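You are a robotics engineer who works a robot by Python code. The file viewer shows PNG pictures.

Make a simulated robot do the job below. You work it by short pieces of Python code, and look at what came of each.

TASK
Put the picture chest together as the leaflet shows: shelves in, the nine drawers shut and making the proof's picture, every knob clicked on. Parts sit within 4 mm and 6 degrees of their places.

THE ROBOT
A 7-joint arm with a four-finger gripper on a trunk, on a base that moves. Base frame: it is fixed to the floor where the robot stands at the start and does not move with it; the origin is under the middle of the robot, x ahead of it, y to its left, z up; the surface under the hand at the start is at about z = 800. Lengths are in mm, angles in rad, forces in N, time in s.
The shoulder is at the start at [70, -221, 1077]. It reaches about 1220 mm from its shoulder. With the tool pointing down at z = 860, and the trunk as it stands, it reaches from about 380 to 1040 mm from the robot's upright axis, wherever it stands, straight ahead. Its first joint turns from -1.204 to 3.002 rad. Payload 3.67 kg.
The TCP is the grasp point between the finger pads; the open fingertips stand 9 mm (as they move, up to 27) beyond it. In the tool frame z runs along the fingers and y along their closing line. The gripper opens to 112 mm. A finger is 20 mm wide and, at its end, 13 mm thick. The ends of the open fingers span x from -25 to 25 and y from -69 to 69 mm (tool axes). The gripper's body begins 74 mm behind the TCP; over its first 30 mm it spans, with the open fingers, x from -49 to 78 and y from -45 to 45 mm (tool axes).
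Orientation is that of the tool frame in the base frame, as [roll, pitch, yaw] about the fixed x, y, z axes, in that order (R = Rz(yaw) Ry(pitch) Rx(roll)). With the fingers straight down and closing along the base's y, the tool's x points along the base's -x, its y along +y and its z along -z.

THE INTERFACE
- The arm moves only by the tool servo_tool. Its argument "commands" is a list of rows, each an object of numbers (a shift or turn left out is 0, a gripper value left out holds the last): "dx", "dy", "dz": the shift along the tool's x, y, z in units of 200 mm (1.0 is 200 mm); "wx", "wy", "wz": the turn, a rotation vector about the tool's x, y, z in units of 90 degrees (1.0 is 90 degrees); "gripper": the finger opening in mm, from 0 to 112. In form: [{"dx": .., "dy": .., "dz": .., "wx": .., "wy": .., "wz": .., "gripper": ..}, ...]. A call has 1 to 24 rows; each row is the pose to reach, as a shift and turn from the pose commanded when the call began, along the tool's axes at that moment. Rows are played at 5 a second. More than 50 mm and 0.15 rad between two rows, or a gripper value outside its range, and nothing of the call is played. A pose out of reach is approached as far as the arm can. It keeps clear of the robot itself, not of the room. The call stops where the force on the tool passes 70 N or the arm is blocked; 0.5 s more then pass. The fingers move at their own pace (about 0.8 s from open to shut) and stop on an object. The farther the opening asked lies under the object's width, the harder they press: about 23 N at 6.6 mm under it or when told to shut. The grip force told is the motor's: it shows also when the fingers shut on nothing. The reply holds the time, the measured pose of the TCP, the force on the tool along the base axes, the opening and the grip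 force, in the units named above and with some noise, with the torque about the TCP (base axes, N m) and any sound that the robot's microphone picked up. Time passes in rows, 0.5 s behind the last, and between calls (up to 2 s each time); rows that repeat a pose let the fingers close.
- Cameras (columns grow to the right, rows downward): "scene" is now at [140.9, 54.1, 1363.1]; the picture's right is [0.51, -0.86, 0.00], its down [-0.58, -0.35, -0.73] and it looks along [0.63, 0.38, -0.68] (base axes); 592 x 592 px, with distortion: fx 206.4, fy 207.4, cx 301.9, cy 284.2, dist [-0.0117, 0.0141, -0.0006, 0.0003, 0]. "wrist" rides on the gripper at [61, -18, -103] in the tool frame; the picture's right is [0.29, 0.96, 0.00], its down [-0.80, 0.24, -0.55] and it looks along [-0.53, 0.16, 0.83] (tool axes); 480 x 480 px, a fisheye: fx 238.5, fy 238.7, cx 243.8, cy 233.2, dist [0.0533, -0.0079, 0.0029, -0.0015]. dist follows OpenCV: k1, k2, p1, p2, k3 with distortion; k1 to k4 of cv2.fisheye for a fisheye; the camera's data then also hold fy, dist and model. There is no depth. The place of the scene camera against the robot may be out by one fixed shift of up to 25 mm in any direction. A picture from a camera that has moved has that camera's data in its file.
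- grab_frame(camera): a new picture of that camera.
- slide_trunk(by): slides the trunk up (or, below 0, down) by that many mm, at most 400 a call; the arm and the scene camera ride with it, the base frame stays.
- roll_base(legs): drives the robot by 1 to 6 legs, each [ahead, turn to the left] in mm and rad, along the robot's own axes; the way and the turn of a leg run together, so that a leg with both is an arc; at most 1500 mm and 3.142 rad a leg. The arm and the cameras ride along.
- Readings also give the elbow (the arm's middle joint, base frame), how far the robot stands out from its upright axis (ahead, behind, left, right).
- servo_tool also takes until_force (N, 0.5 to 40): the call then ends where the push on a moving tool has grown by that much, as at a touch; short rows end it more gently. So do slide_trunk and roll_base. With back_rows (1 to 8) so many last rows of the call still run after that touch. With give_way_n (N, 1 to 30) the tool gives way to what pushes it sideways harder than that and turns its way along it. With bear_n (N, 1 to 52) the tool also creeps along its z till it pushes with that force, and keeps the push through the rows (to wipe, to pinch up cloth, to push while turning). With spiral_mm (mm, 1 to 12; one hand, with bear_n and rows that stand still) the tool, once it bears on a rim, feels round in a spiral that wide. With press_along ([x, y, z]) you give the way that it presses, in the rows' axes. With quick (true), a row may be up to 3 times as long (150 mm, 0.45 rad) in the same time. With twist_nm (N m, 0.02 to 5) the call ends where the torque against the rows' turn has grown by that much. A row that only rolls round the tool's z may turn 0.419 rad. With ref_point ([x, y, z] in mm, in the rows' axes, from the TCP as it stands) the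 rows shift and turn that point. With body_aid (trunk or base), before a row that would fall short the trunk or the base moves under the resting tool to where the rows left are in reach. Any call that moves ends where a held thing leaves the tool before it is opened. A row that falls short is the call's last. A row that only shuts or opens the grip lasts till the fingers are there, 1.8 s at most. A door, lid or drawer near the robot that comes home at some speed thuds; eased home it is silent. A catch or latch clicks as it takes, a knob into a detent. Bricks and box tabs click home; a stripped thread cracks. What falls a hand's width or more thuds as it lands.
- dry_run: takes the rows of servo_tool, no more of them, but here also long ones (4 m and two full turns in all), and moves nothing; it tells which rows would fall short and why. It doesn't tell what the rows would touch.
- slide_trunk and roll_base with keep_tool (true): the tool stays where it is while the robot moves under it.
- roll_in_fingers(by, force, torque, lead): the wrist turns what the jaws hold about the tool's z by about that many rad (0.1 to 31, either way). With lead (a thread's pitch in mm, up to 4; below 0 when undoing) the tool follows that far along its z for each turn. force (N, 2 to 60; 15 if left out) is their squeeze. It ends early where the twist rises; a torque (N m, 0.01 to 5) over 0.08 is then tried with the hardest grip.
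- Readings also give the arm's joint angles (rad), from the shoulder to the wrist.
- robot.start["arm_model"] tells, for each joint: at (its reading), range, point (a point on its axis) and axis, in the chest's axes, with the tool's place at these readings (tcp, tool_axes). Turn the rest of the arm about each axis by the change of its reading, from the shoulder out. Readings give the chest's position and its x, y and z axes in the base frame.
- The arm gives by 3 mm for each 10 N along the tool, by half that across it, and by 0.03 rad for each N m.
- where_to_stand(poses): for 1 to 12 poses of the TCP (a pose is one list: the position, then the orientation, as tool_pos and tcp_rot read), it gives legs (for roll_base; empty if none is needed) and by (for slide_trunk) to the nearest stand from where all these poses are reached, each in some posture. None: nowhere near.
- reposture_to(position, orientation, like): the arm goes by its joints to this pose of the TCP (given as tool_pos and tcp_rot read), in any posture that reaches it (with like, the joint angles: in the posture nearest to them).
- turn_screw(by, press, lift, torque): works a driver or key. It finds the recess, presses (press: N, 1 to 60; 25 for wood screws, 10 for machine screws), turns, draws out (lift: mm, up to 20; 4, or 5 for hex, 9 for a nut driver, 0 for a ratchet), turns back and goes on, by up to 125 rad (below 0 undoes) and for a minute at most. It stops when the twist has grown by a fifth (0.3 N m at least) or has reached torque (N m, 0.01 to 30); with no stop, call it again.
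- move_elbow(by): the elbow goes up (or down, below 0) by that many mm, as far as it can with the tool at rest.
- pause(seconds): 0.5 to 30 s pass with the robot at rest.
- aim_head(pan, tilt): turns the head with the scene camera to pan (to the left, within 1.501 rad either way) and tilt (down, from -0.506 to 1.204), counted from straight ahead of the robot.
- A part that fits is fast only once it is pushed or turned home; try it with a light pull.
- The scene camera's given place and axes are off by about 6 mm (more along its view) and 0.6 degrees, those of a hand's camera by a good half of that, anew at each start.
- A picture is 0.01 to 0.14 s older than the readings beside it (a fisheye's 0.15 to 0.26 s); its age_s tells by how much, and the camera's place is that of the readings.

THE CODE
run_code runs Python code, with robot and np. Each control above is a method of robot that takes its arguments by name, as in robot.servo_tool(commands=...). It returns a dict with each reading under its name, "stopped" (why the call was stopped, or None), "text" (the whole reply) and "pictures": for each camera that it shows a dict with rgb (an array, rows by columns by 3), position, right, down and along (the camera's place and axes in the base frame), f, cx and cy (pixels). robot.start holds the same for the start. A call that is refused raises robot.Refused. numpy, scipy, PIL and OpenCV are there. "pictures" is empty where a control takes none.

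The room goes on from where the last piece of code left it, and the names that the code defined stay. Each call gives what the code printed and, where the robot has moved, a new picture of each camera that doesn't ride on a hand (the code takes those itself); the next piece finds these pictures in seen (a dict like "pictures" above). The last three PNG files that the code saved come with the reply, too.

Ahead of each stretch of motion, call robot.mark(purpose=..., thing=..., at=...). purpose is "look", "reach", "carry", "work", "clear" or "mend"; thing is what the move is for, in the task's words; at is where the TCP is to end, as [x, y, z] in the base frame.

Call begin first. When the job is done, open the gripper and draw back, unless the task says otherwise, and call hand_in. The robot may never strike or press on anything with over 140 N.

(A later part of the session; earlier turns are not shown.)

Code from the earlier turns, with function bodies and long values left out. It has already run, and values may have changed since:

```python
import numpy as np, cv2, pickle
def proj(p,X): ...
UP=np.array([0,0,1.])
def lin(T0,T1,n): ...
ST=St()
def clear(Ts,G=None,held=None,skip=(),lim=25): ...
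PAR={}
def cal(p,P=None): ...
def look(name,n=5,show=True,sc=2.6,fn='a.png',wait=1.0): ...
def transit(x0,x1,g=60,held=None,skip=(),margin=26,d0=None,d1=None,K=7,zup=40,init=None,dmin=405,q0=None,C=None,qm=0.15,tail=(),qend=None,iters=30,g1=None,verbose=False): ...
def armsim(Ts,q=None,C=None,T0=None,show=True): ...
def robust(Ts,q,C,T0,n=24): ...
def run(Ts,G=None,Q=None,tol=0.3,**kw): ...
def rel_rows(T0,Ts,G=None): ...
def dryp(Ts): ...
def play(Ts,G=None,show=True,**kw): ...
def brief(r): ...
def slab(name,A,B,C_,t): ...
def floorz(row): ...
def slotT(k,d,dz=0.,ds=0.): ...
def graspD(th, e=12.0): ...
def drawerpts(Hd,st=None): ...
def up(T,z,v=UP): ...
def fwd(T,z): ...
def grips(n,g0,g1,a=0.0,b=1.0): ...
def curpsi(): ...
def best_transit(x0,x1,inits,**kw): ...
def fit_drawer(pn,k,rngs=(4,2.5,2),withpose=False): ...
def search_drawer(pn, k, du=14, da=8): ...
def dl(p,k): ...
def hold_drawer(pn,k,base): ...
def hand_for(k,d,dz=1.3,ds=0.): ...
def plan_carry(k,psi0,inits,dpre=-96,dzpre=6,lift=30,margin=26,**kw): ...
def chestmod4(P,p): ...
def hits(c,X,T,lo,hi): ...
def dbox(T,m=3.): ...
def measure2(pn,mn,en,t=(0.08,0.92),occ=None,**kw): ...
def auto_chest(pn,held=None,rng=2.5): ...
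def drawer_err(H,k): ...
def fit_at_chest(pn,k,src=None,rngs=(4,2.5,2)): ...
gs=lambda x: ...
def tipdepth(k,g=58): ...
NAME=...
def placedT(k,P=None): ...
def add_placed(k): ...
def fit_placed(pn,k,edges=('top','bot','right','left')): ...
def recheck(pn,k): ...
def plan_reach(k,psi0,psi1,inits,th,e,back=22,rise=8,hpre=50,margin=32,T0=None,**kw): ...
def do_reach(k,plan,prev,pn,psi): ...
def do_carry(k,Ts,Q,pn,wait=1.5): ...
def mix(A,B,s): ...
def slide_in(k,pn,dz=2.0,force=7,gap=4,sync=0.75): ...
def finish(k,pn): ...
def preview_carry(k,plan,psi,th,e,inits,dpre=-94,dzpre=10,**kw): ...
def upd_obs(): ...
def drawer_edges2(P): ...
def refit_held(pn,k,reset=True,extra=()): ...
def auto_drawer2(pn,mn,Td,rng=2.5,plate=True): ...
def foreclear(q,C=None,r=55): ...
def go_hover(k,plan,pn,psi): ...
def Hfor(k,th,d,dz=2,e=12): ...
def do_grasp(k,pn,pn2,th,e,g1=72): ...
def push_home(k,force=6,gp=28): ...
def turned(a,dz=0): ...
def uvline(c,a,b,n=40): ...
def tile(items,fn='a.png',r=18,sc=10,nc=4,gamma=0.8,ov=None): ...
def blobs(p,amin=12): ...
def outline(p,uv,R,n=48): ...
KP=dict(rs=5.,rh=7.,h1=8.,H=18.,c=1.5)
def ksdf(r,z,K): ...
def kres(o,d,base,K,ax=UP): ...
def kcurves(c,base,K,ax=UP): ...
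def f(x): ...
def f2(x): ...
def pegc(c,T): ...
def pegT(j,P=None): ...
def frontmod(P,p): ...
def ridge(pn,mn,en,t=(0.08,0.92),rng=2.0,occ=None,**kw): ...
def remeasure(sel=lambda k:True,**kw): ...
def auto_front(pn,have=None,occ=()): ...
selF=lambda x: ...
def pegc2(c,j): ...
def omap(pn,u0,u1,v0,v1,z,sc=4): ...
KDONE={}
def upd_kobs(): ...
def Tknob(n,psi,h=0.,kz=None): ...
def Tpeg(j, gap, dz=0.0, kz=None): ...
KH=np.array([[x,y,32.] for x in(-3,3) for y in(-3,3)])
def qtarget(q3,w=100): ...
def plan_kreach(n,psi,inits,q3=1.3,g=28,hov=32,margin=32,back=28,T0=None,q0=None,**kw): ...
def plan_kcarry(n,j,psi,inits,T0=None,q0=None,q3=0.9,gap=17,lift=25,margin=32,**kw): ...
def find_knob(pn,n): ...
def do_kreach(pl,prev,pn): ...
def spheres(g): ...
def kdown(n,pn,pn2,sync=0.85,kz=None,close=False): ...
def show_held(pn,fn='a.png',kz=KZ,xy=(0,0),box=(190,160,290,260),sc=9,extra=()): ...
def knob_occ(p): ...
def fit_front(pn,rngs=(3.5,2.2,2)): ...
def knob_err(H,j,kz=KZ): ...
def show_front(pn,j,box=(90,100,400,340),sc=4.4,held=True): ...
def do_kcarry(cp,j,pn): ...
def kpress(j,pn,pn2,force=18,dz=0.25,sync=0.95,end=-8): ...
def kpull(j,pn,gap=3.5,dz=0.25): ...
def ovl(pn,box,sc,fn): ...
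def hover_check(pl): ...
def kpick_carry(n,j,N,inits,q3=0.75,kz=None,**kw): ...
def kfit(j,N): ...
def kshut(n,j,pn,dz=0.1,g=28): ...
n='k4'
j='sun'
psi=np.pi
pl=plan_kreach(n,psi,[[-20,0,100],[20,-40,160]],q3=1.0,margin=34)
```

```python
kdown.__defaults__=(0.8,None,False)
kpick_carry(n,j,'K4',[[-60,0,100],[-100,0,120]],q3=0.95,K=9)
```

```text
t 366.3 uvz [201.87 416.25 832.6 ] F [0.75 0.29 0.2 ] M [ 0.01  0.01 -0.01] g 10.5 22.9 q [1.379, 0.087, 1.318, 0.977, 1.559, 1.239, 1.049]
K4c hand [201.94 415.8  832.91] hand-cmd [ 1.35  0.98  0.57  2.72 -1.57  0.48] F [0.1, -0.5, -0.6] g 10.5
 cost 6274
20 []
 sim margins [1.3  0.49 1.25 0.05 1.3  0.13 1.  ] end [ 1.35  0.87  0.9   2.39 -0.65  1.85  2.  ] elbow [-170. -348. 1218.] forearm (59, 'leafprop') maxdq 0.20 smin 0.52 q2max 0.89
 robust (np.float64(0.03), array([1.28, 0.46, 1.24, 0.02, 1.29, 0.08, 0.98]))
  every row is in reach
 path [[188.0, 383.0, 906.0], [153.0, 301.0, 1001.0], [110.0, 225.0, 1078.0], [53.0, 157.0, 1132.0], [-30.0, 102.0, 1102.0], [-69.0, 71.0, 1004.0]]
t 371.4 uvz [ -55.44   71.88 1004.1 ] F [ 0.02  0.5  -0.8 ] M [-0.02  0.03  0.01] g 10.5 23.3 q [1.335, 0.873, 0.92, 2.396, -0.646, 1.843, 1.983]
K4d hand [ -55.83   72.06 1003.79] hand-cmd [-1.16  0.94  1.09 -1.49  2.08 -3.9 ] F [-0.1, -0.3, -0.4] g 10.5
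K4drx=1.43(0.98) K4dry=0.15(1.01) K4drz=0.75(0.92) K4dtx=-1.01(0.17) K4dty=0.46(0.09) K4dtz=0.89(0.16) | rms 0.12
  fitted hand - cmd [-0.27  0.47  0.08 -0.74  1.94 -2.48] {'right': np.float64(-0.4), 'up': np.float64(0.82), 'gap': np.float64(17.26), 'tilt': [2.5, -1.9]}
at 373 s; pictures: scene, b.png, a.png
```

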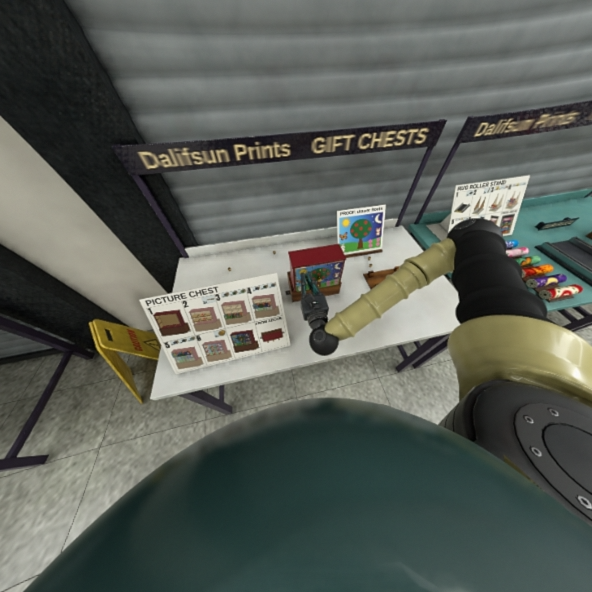

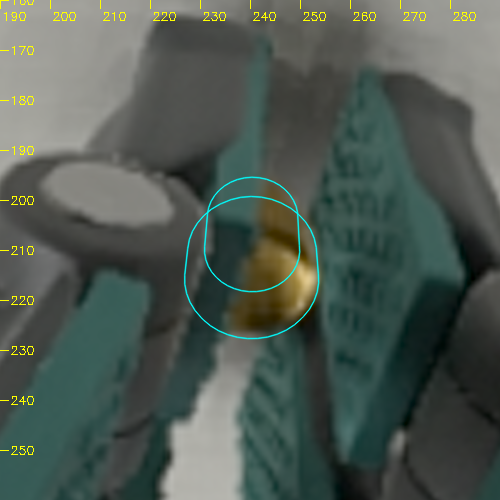

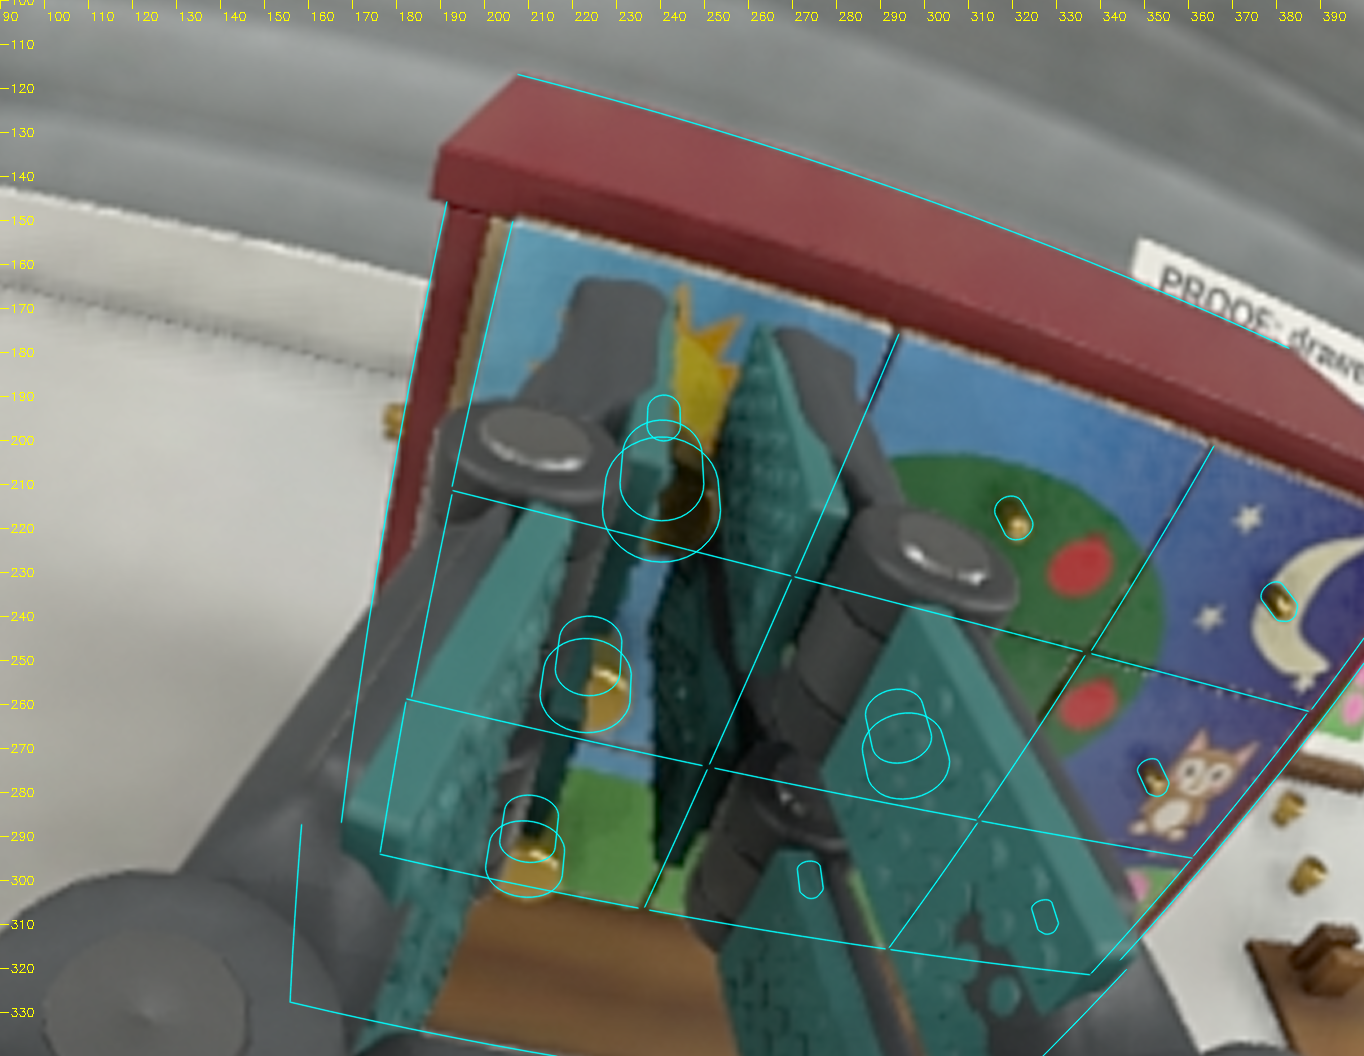

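```python
kpress.__defaults__=(18,0.2,0.85,-8)
kfit(j,'K4')
```

```text
t 375.0 uvz [ -37.34   73.55 1002.9 ] F [-14.8   1.7  -0.8] M [-0.03 -0.01  0.11] g 10.5 23.5 q [1.351, 0.876, 0.929, 2.367, -0.625, 1.803, 1.997]
    heard : snap
K4e hand [ -38.2    72.77 1002.82] hand-cmd [-6.93  1.46  0.72 -1.48  2.9  -0.76] F [-12.0, -8.3, -0.8] g 10.5
K4erx=2.17(0.93) K4ery=0.44(0.98) K4erz=0.84(0.89) K4etx=-0.79(0.16) K4ety=1.54(0.08) K4etz=0.22(0.14) | rms 0.14
    ('K4e', 'front', 'gv11') 4 mean -0.65 sd 0.10
   {'right': np.float64(-0.02), 'up': np.float64(0.06), 'gap': np.float64(0.3), 'tilt': [-1.4, -2.5]}
t 376.4 uvz [ -41.34   71.53 1002.8 ] F [-1.49 -0.71  0.  ] M [-0.02  0.01  0.01] g 10.5 22.7 q [1.347, 0.876, 0.927, 2.377, -0.628, 1.815, 1.993]
K4f hand [ -42.07   71.13 1002.86] hand-cmd [-0.91 -0.1   0.71 -0.29  2.97 -3.16] F [0.0, -0.1, -1.8] g 10.5
at 377 s; pictures: scene, a.png
```

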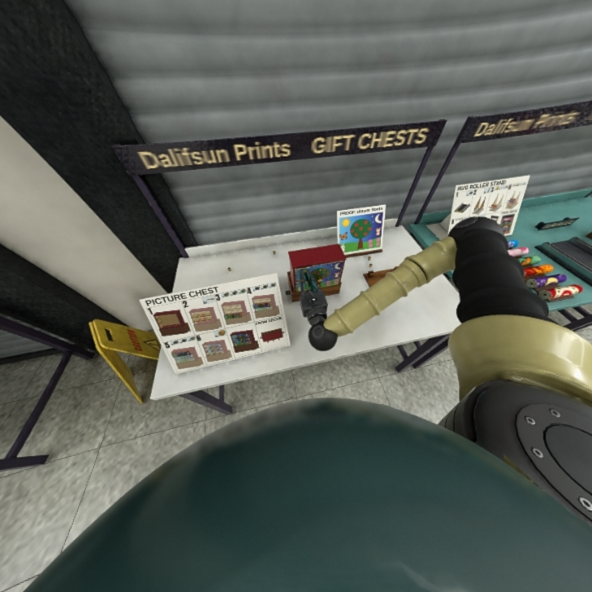

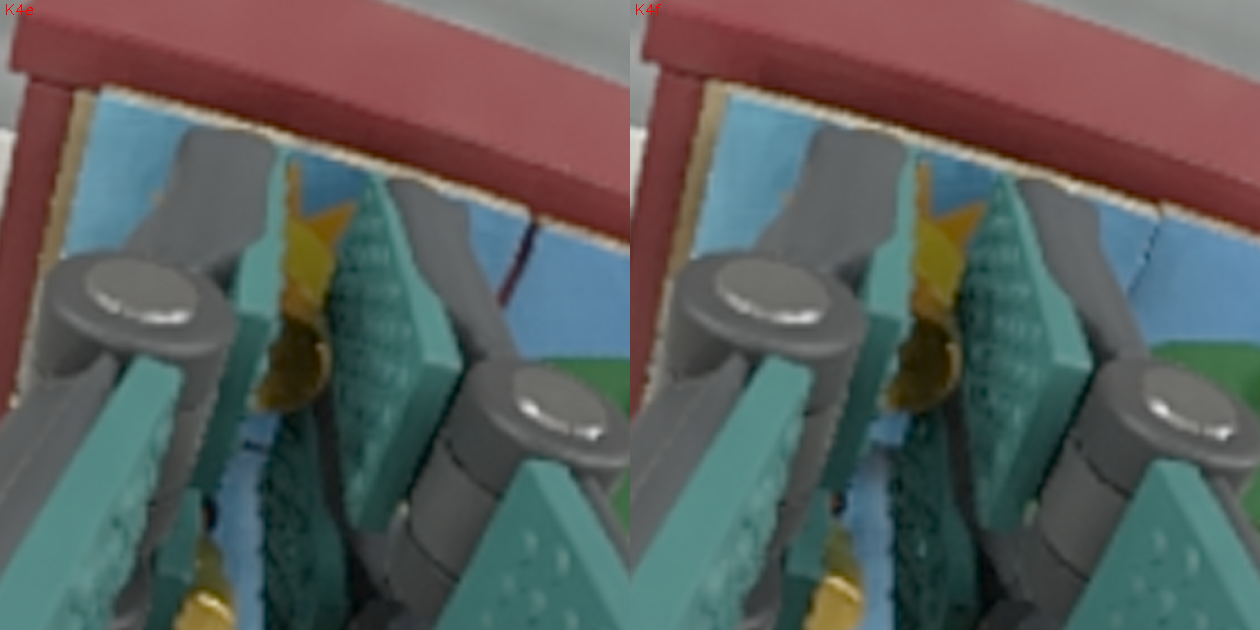

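```python
kshut(n,j,'K4g',dz=0.0)
n='k5';j='topmid';psi=np.pi
pl=plan_kreach(n,psi,[[-20,0,100],[20,-40,160]],q3=1.1,margin=34)
```

```text
t 377.7 uvz [ -37.34   71.99 1003.1 ] F [-7.24 -0.77  0.5 ] M [-0.05 -0.03  0.03] g 10.5 22.8 q [1.351, 0.876, 0.929, 2.368, -0.625, 1.806, 1.997]
K4g hand [ -37.39   71.77 1002.67] hand-cmd [-2.33  0.49  0.77  0.39  3.16 -1.97] F [-0.2, 0.5, 0.1] g 27.6
K4grx=1.59(0.93) K4gry=0.06(1.02) K4grz=0.16(0.94) K4gtx=-1.19(0.18) K4gty=0.74(0.13) K4gtz=-0.39(0.16) | rms 0.14
 cost 7500
18 [(20.6, 'tips', 'chest', 0), (22.5, 'tips', 'pf_sun', 0)]
 sim margins [1.32 0.45 1.18 0.04 1.3  0.15 1.02] end [1.38 0.05 1.39 0.8  1.57 1.3  0.9 ] elbow [ -58.   57. 1214.] forearm (76, 'leafprop') maxdq 0.22 smin 0.42 q2max 0.88
 robust (np.float64(0.05), array([1.29, 0.39, 1.14, 0.02, 1.27, 0.12, 1.01]))
  every row is in reach
 at grasp [] [(54, 'leafprop')] [1.35 0.03 1.38 0.75 1.56 1.27 0.88]
 path [[-28.0, 97.0, 1102.0], [73.0, 148.0, 1145.0], [140.0, 213.0, 1102.0], [193.0, 285.0, 1030.0], [238.0, 363.0, 940.0], [256.0, 398.0, 864.0]]
at 379 s; pictures: scene, b.png
```

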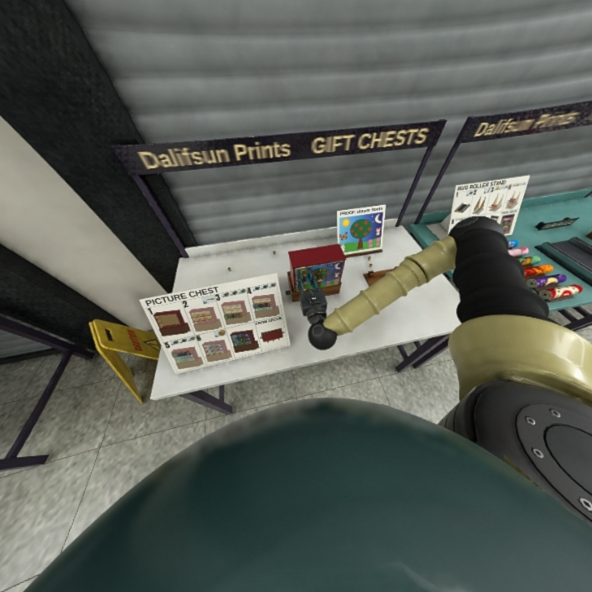

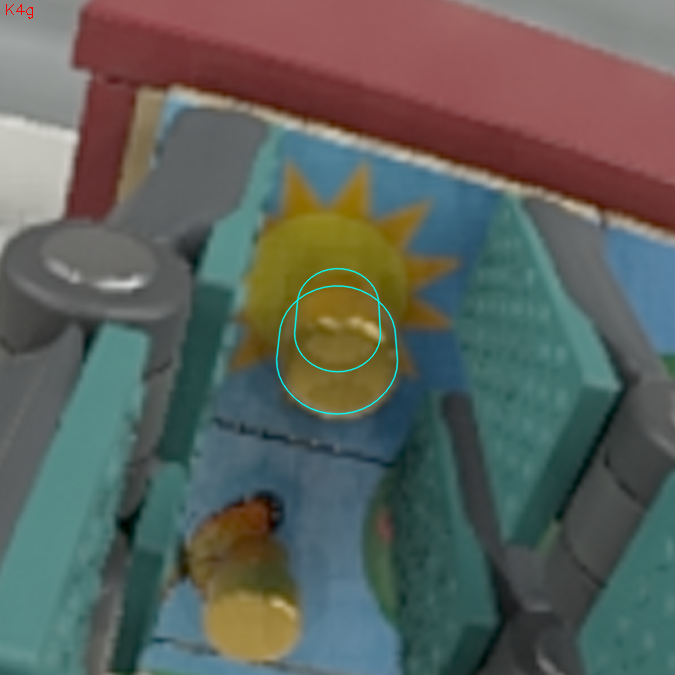

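```python
def fine(T0,Ts,g,held=None,lim=16,skip=()):
    P=[];A=T0
    for B in Ts:P+=lin(A,B,3);A=B
    return clear(P,[g]*len(P),held,skip,lim)
cl=fine(pl['Tc'][-1],pl['Ts'],28,skip=(n,));print(cl)
if not cl or cl[0][0]>10:do_kreach(pl,'knob','K5a');hover_check(pl)
```

```text
[(9.0, 'tips', 'kn_sun', 3), (15.8, 'tips', 'pp_sun', 3)]
at 379 s; pictures: none, as the robot has not moved
```

```python
pl=plan_kreach(n,psi,[[-40,0,100],[-20,-40,160]],q3=1.1,margin=34,back=34,d0=UP,K=8)
cl=fine(pl['Tc'][-1],pl['Ts'],28,skip=(n,),lim=22);print(cl)
if not cl or cl[0][0]>14:do_kreach(pl,'knob','K5a');hover_check(pl)
```

```text
cost 7004
18 []
 sim margins [1.32 0.45 1.19 0.05 1.28 0.14 1.02] end [1.39 0.05 1.37 0.8  1.58 1.3  0.9 ] elbow [ -58.   57. 1216.] forearm (77, 'leafprop') maxdq 0.22 smin 0.42 q2max 0.89
 robust (np.float64(0.05), array([1.29, 0.39, 1.15, 0.02, 1.26, 0.11, 1.01]))
  every row is in reach
 at grasp [] [(55, 'leafprop')] [1.35 0.03 1.37 0.75 1.57 1.27 0.88]
 path [[-31.0, 94.0, 1099.0], [59.0, 141.0, 1138.0], [126.0, 204.0, 1095.0], [185.0, 280.0, 1023.0], [235.0, 360.0, 936.0], [256.0, 398.0, 864.0]]
[(14.0, 'tips', 'kn_sun', 3), (21.0, 'tips', 'pp_sun', 3)]
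at 379 s; pictures: scene
```

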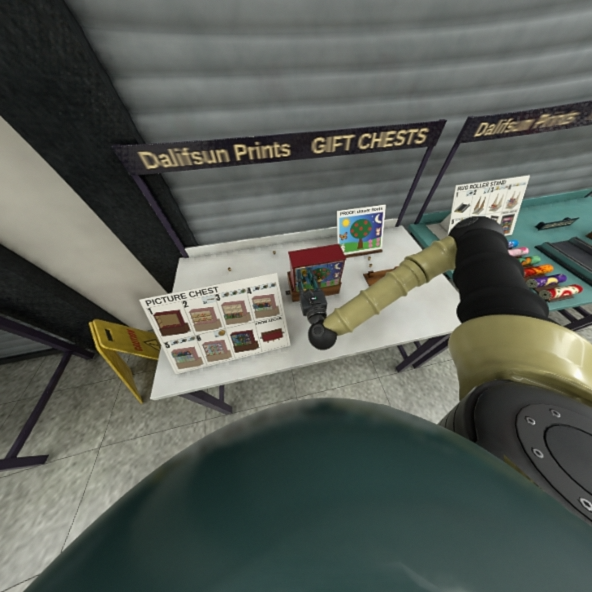

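```python
do_kreach(pl,'knob','K5a');hover_check(pl)
```

```text
t 384.1 uvz [255.85 400.92 864.8 ] F [ 0.3  -0.11  0.3 ] M [-0.03 -0.03 -0.01] g 27.6 0.1 q [1.408, 0.054, 1.361, 0.82, 1.6, 1.3, 0.909]
K5a hand [256.82 400.31 865.17] hand-cmd [ 0.49  2.29  0.82 -0.74 -2.65  5.19] F [0.4, -0.3, 0.6] g 27.6
k5 shift [0.06 0.15] pts 64 rms 0.35 in tool [-0.61  2.09 65.32]
forearm now [(77, 'leafprop')] at grasp [(56, 'leafprop')]
at 385 s; pictures: scene, a.png
```

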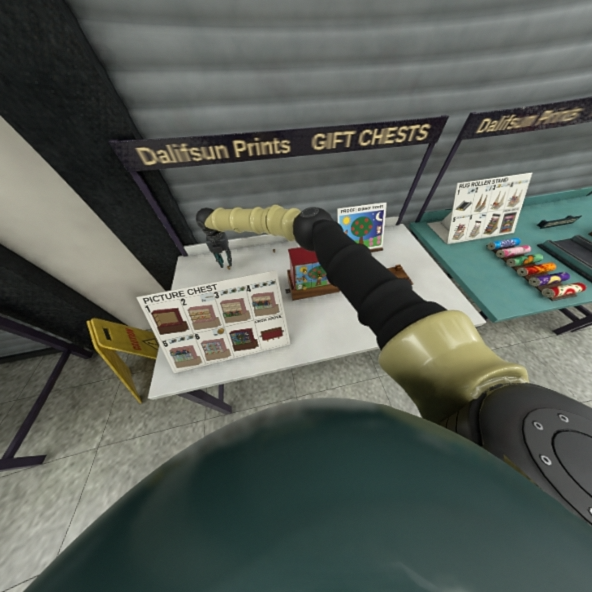

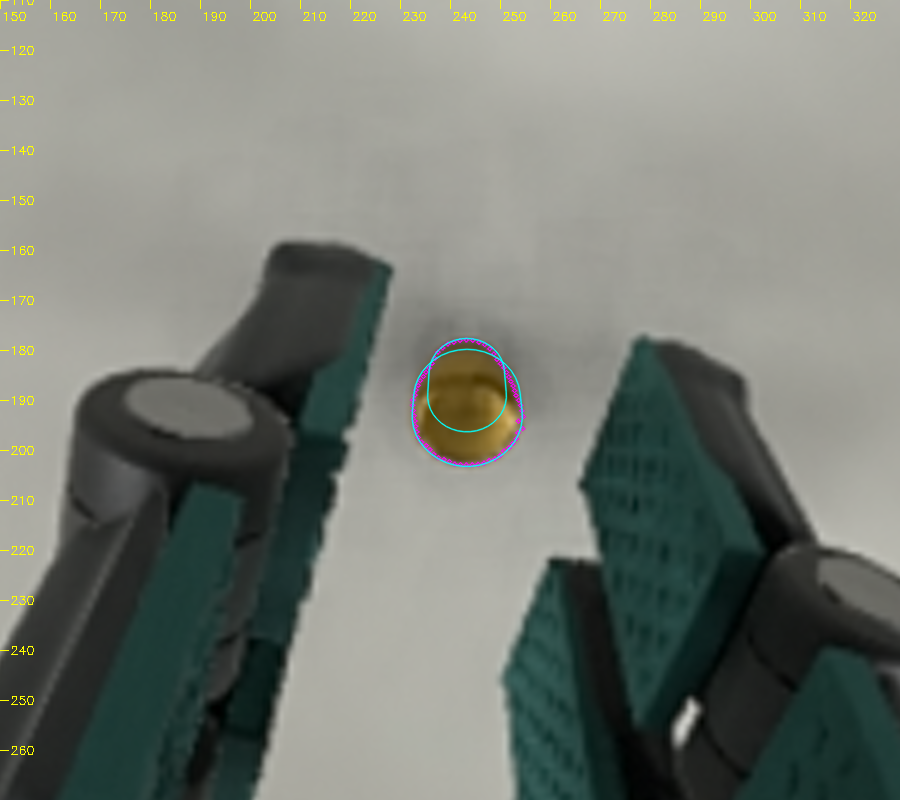

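```python
print({x:ST.r[x] for x in('robot x, y, heading','chest position','head pan, tilt','trunk travel left (down, up)')})
kpick_carry(n,j,'K5',[[-60,0,100],[-100,0,120]],q3=0.85,K=9)
```

```text
{'robot x, y, heading': [-148.5, -0.8, 0.822], 'chest position': [-146.0, -0.3, 1305.5], 'head pan, tilt': [-0.349, 0.901], 'trunk travel left (down, up)': [-753.0, 87.0]}
t 386.5 uvz [256.22 397.76 830.9 ] F [ 0.36 -0.04  0.4 ] M [-0.04  0.03  0.02] g 10.4 22.9 q [1.374, 0.04, 1.351, 0.78, 1.59, 1.271, 0.897]
K5c hand [256.23 397.49 831.64] hand-cmd [-0.16 -0.67 -0.7  -0.43 -1.07 -4.29] F [0.3, 0.1, 0.7] g 10.1
 cost 7533
22 []
 sim margins [1.27 0.44 1.21 0.05 1.27 0.14 0.93] end [ 1.48  0.99  0.75  2.43 -0.68  1.77  2.07] elbow [-206. -397. 1251.] forearm (56, 'leafprop') maxdq 0.23 smin 0.41 q2max 0.99
 robust (np.float64(0.03), array([1.24, 0.4 , 1.21, 0.  , 1.26, 0.1 , 0.91]))
  every row is in reach
 path [[238.0, 374.0, 904.0], [187.0, 311.0, 998.0], [131.0, 250.0, 1074.0], [68.0, 191.0, 1130.0], [-5.0, 125.0, 1135.0], [-61.0, 49.0, 1054.0], [-59.0, 11.0, 1003.0]]
t 391.8 uvz [ -55.24   10.81 1002.7 ] F [0.15 0.65 0.9 ] M [-0.    0.03  0.01] g 10.1 22.9 q [1.489, 1.005, 0.761, 2.449, -0.668, 1.763, 2.061]
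K5d hand [ -56.06   10.39 1003.07] hand-cmd [-1.88 -0.52  0.37  5.03  3.44 -2.98] F [0.4, -0.4, 0.3] g 10.1
K5drx=0.55(0.95) K5dry=0.62(0.98) K5drz=-1.70(0.81) K5dtx=-0.45(0.14) K5dty=0.32(0.11) K5dtz=-0.07(0.11) | rms 0.16
    ('K5d', 'front', 'l0') 20 mean -0.59 sd 0.22
    ('K5d', 'front', 'gv01') 6 mean 0.37 sd 0.63
    ('K5d', 'front', 'gv21') 4 mean -0.65 sd 0.13
  fitted hand - cmd [-1.95 -0.84 -0.08  3.33  2.81 -2.43] {'right': np.float64(0.9), 'up': np.float64(0.63), 'gap': np.float64(18.95), 'tilt': [2.4, -2.8]}
at 393 s; pictures: scene, b.png, a.png
```

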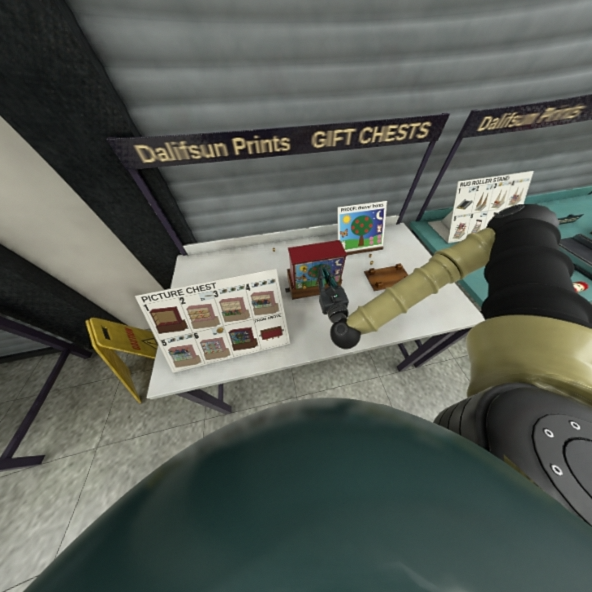

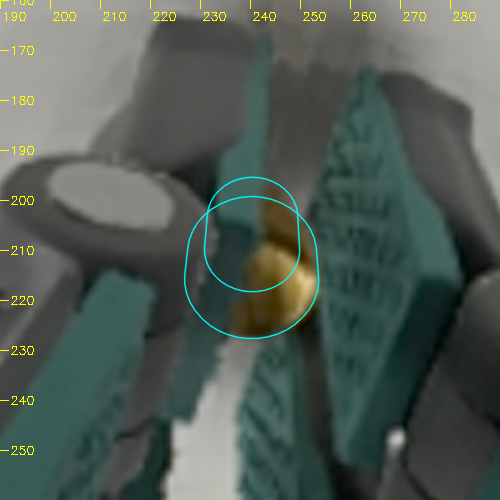

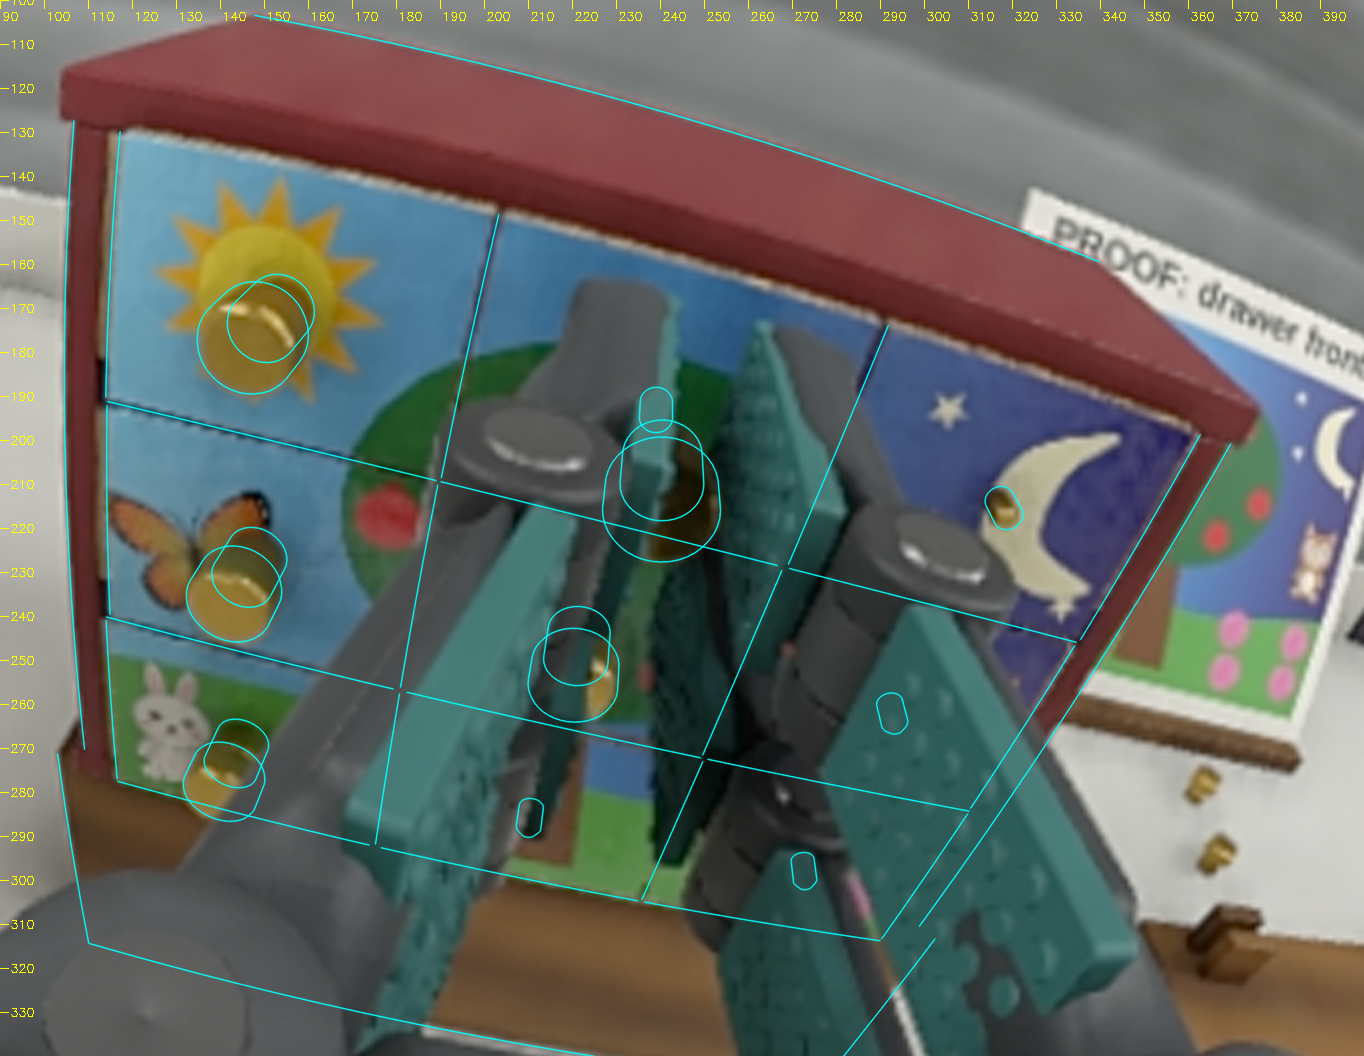

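```python
print(ST.r['chest position'])
kfit(j,'K5')
```

```text
[-146.3, -1.4, 1297.9]
t 395.4 uvz [ -36.13   12.29 1002.1 ] F [-12.52   1.64  -4.  ] M [0.03 0.01 0.05] g 10.1 23.1 q [1.504, 0.998, 0.773, 2.414, -0.642, 1.726, 2.068]
    heard : snap
K5e hand [ -36.81   11.95 1001.88] hand-cmd [-6.03  0.85 -0.22 -4.81  1.59  1.57] F [-9.2, -7.5, -2.9] g 10.1
K5erx=-0.19(0.88) K5ery=0.75(0.90) K5erz=-1.32(0.74) K5etx=-0.01(0.12) K5ety=0.53(0.09) K5etz=0.32(0.09) | rms 0.16
    ('K5e', 'front', 'gv21') 5 mean -0.93 sd 0.05
   {'right': np.float64(-0.42), 'up': np.float64(-0.06), 'gap': np.float64(-0.69), 'tilt': [-1.4, -0.9]}
t 396.6 uvz [ -40.56   11.01 1002.8 ] F [0.2  0.09 0.  ] M [0.   0.05 0.01] g 10.1 22.7 q [1.499, 0.997, 0.77, 2.421, -0.649, 1.74, 2.063]
K5f hand [ -40.9    10.95 1002.95] hand-cmd [-0.22 -0.06  0.8  -5.73 -1.74 -1.18] F [0.0, -0.1, -0.5] g 10.1
at 397 s; pictures: scene, a.png
```

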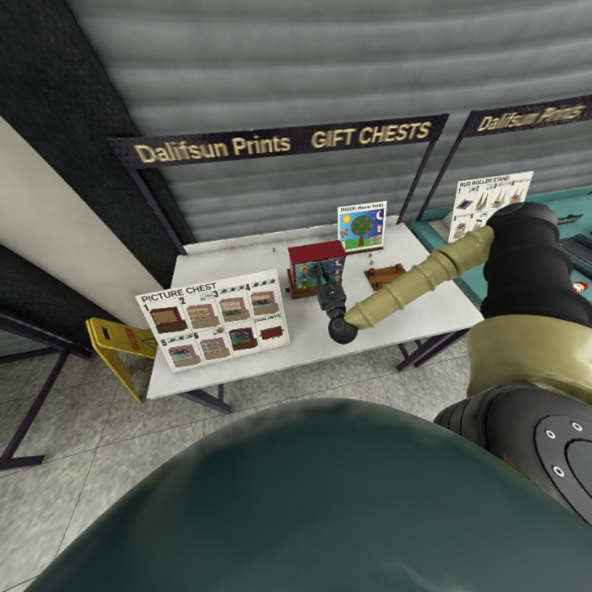

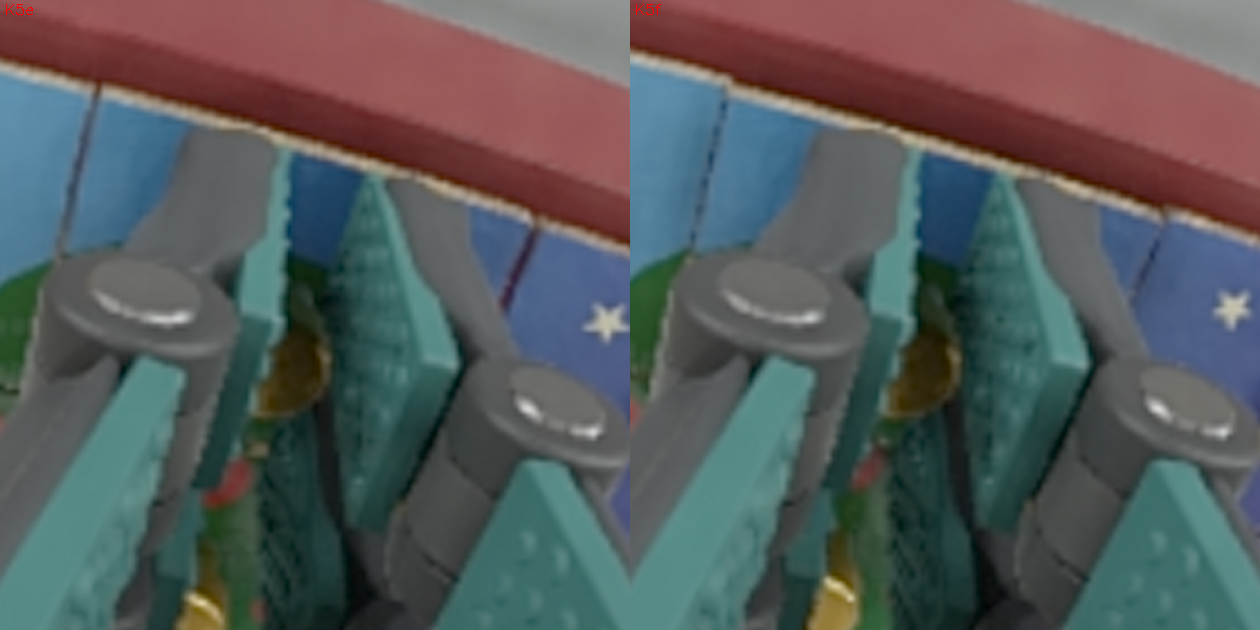

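```python
kshut(n,j,'K5g',dz=-0.2)
n='k6';j='trunk';psi=np.pi
pl=plan_kreach(n,psi,[[-40,0,100],[-20,-40,160]],q3=1.1,margin=34,back=34,d0=UP,K=8)
cl=fine(pl['Tc'][-1],pl['Ts'],28,skip=(n,),lim=22);print(cl)
```

```text
t 397.7 uvz [ -36.57   12.39 1002.6 ] F [-4.82 -1.6   0.3 ] M [ 0.03 -0.09 -0.02] g 10.1 23.2 q [1.501, 0.997, 0.771, 2.412, -0.648, 1.733, 2.068]
K5g hand [ -36.72   12.26 1002.24] hand-cmd [-2.14  1.19  0.54 -4.09 -4.65 -0.32] F [0.4, 0.3, -0.4] g 28.0
K5grx=-0.23(1.01) K5gry=-0.20(0.95) K5grz=-1.76(0.89) K5gtx=-1.41(0.14) K5gty=0.47(0.12) K5gtz=0.48(0.09) | rms 0.17
 cost 8092
19 []
 sim margins [1.14 0.74 1.39 0.05 1.07 0.14 0.95] end [1.5  0.33 1.18 0.89 1.79 1.21 0.67] elbow [ -48.  -90. 1250.] forearm (92, 'banner') maxdq 0.22 smin 0.46 q2max 1.00
 robust (np.float64(0.05), array([1.11, 0.69, 1.34, 0.01, 1.04, 0.1 , 0.94]))
  every row is in reach
 at grasp [] [(69, 'chest')] [1.46 0.31 1.17 0.85 1.79 1.18 0.65]
 path [[-53.0, 24.0, 1075.0], [49.0, 62.0, 1102.0], [132.0, 91.0, 1080.0], [205.0, 116.0, 1032.0], [273.0, 141.0, 963.0], [327.0, 161.0, 877.0]]
[]
at 399 s; pictures: scene, b.png
```

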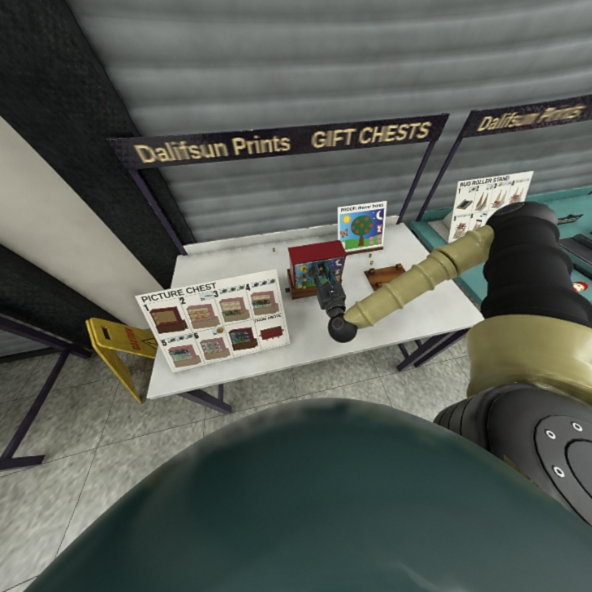

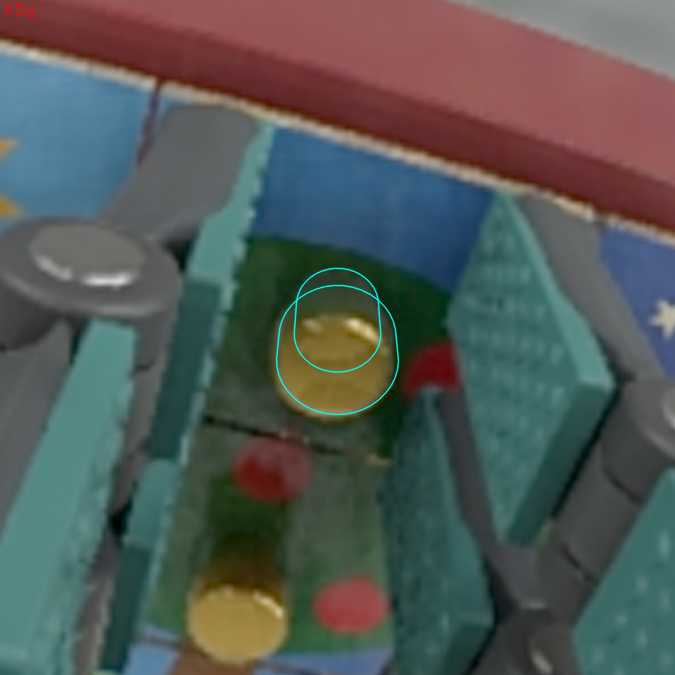

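```python
PAR['topmid_s']=0.1
do_kreach(pl,'knob','K6a');hover_check(pl);print(ST.r['chest position'])
```

```text
t 404.4 uvz [329.57 160.53 864.3 ] F [-0.45  0.24  0.9 ] M [0.03 0.04 0.01] g 28.0 0.1 q [1.492, 0.339, 1.197, 0.894, 1.772, 1.213, 0.665]
K6a hand [329.81 160.01 864.46] hand-cmd [ 1.15 -1.29  0.12  0.89 -4.04  4.04] F [-0.1, 0.7, -0.6] g 28.0
k6 shift [1.73 0.3 ] pts 64 rms 0.41 in tool [ 0.33 -1.53 64.62]
forearm now [(92, 'chest')] at grasp [(68, 'chest')]
[-146.3, 0.6, 1298.9]
at 405 s; pictures: scene, a.png
```

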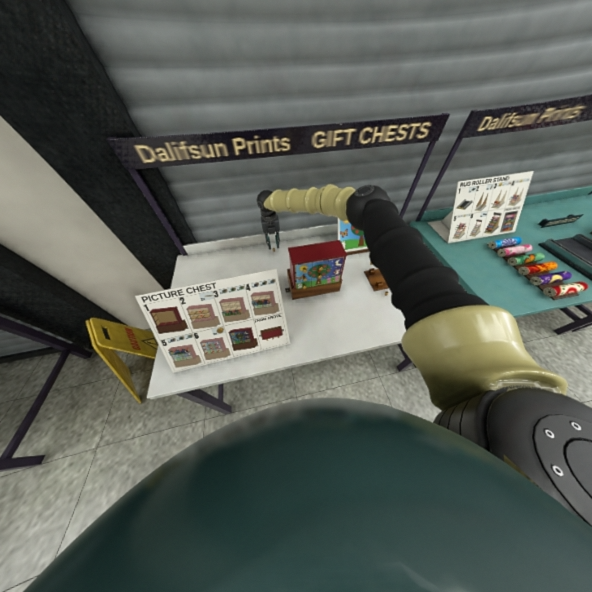

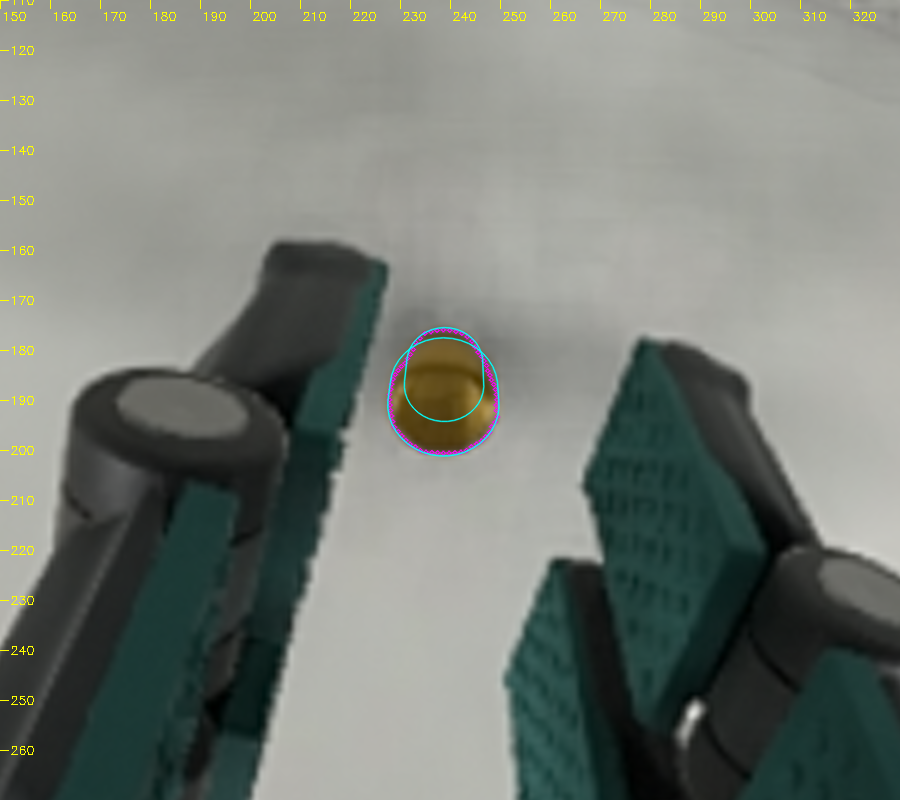

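```python
def kpick_carry(n,j,N,inits,q3=0.75,kz=None,**kw):
    r=kdown(n,N+'a',N+'c',close=True,kz=kz);show_held(N+'c','b.png',sc=5)
    if not(9.5<ST.r['grip_width']<12):print('grip off');return False
    cp=plan_kcarry(n,j,ST.psi,inits,q3=q3,margin=34,**kw);ST.cp=cp
    cl=fine(cp['Ts'][1],cp['Ts'][2:-3],11,KH,lim=20);print('fine',cl)
    if cp['ok'] and (not cl or cl[0][0]>13):return do_kcarry(cp,j,N+'d')
kpick_carry(n,j,'K6',[[-60,0,100],[-100,0,120]],q3=0.85,K=9)
```

```text
t 406.9 uvz [329.85 162.11 834.1 ] F [ 0.36 -0.04 -0.1 ] M [-0.   -0.04 -0.03] g 10.4 23.0 q [1.456, 0.309, 1.192, 0.84, 1.766, 1.194, 0.656]
K6c hand [330.06 162.32 833.84] hand-cmd [-0.33  0.72  1.49 -6.04 -0.76 -6.27] F [-0.2, -0.1, -0.4] g 10.4
 cost 8098
23 []
 sim margins [1.16 0.71 1.37 0.05 1.09 0.14 0.87] end [ 1.29  0.94  0.8   2.28 -0.77  1.77  2.13] elbow [-203. -380. 1184.] forearm (68, 'chest') maxdq 0.22 smin 0.43 q2max 0.95
 robust (np.float64(0.03), array([1.13, 0.68, 1.36, 0.01, 1.08, 0.09, 0.85]))
  every row is in reach
 path [[305.0, 154.0, 907.0], [237.0, 135.0, 998.0], [165.0, 118.0, 1062.0], [85.0, 102.0, 1098.0], [-13.0, 82.0, 1098.0], [-86.0, 43.0, 1011.0], [-69.0, 11.0, 910.0]]
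fine []
t 412.3 uvz [-56.91  13.35 913.  ] F [ 0.27 -0.61  0.1 ] M [ 0.01 -0.01  0.  ] g 10.4 22.6 q [1.229, 0.97, 0.883, 2.29, -0.787, 1.74, 2.087]
K6d hand [-57.14  13.38 912.47] hand-cmd [-2.96  2.49  3.22  0.63  3.46 -1.92] F [0.2, -0.6, 0.2] g 10.4
K6drx=0.40(0.85) K6dry=0.05(0.92) K6drz=-1.16(0.56) K6dtx=-0.15(0.07) K6dty=0.37(0.08) K6dtz=0.41(0.08) | rms 0.24
    ('K6d', 'front', 'l0') 33 mean -0.65 sd 0.40
    ('K6d', 'front', 'r1') 34 mean -0.51 sd 0.33
  fitted hand - cmd [-2.55  2.12  3.07 -0.54  3.41 -1.52] {'right': np.float64(-2.09), 'up': np.float64(3.76), 'gap': np.float64(19.53), 'tilt': [1.5, -3.4]}
at 414 s; pictures: scene, b.png, a.png
```

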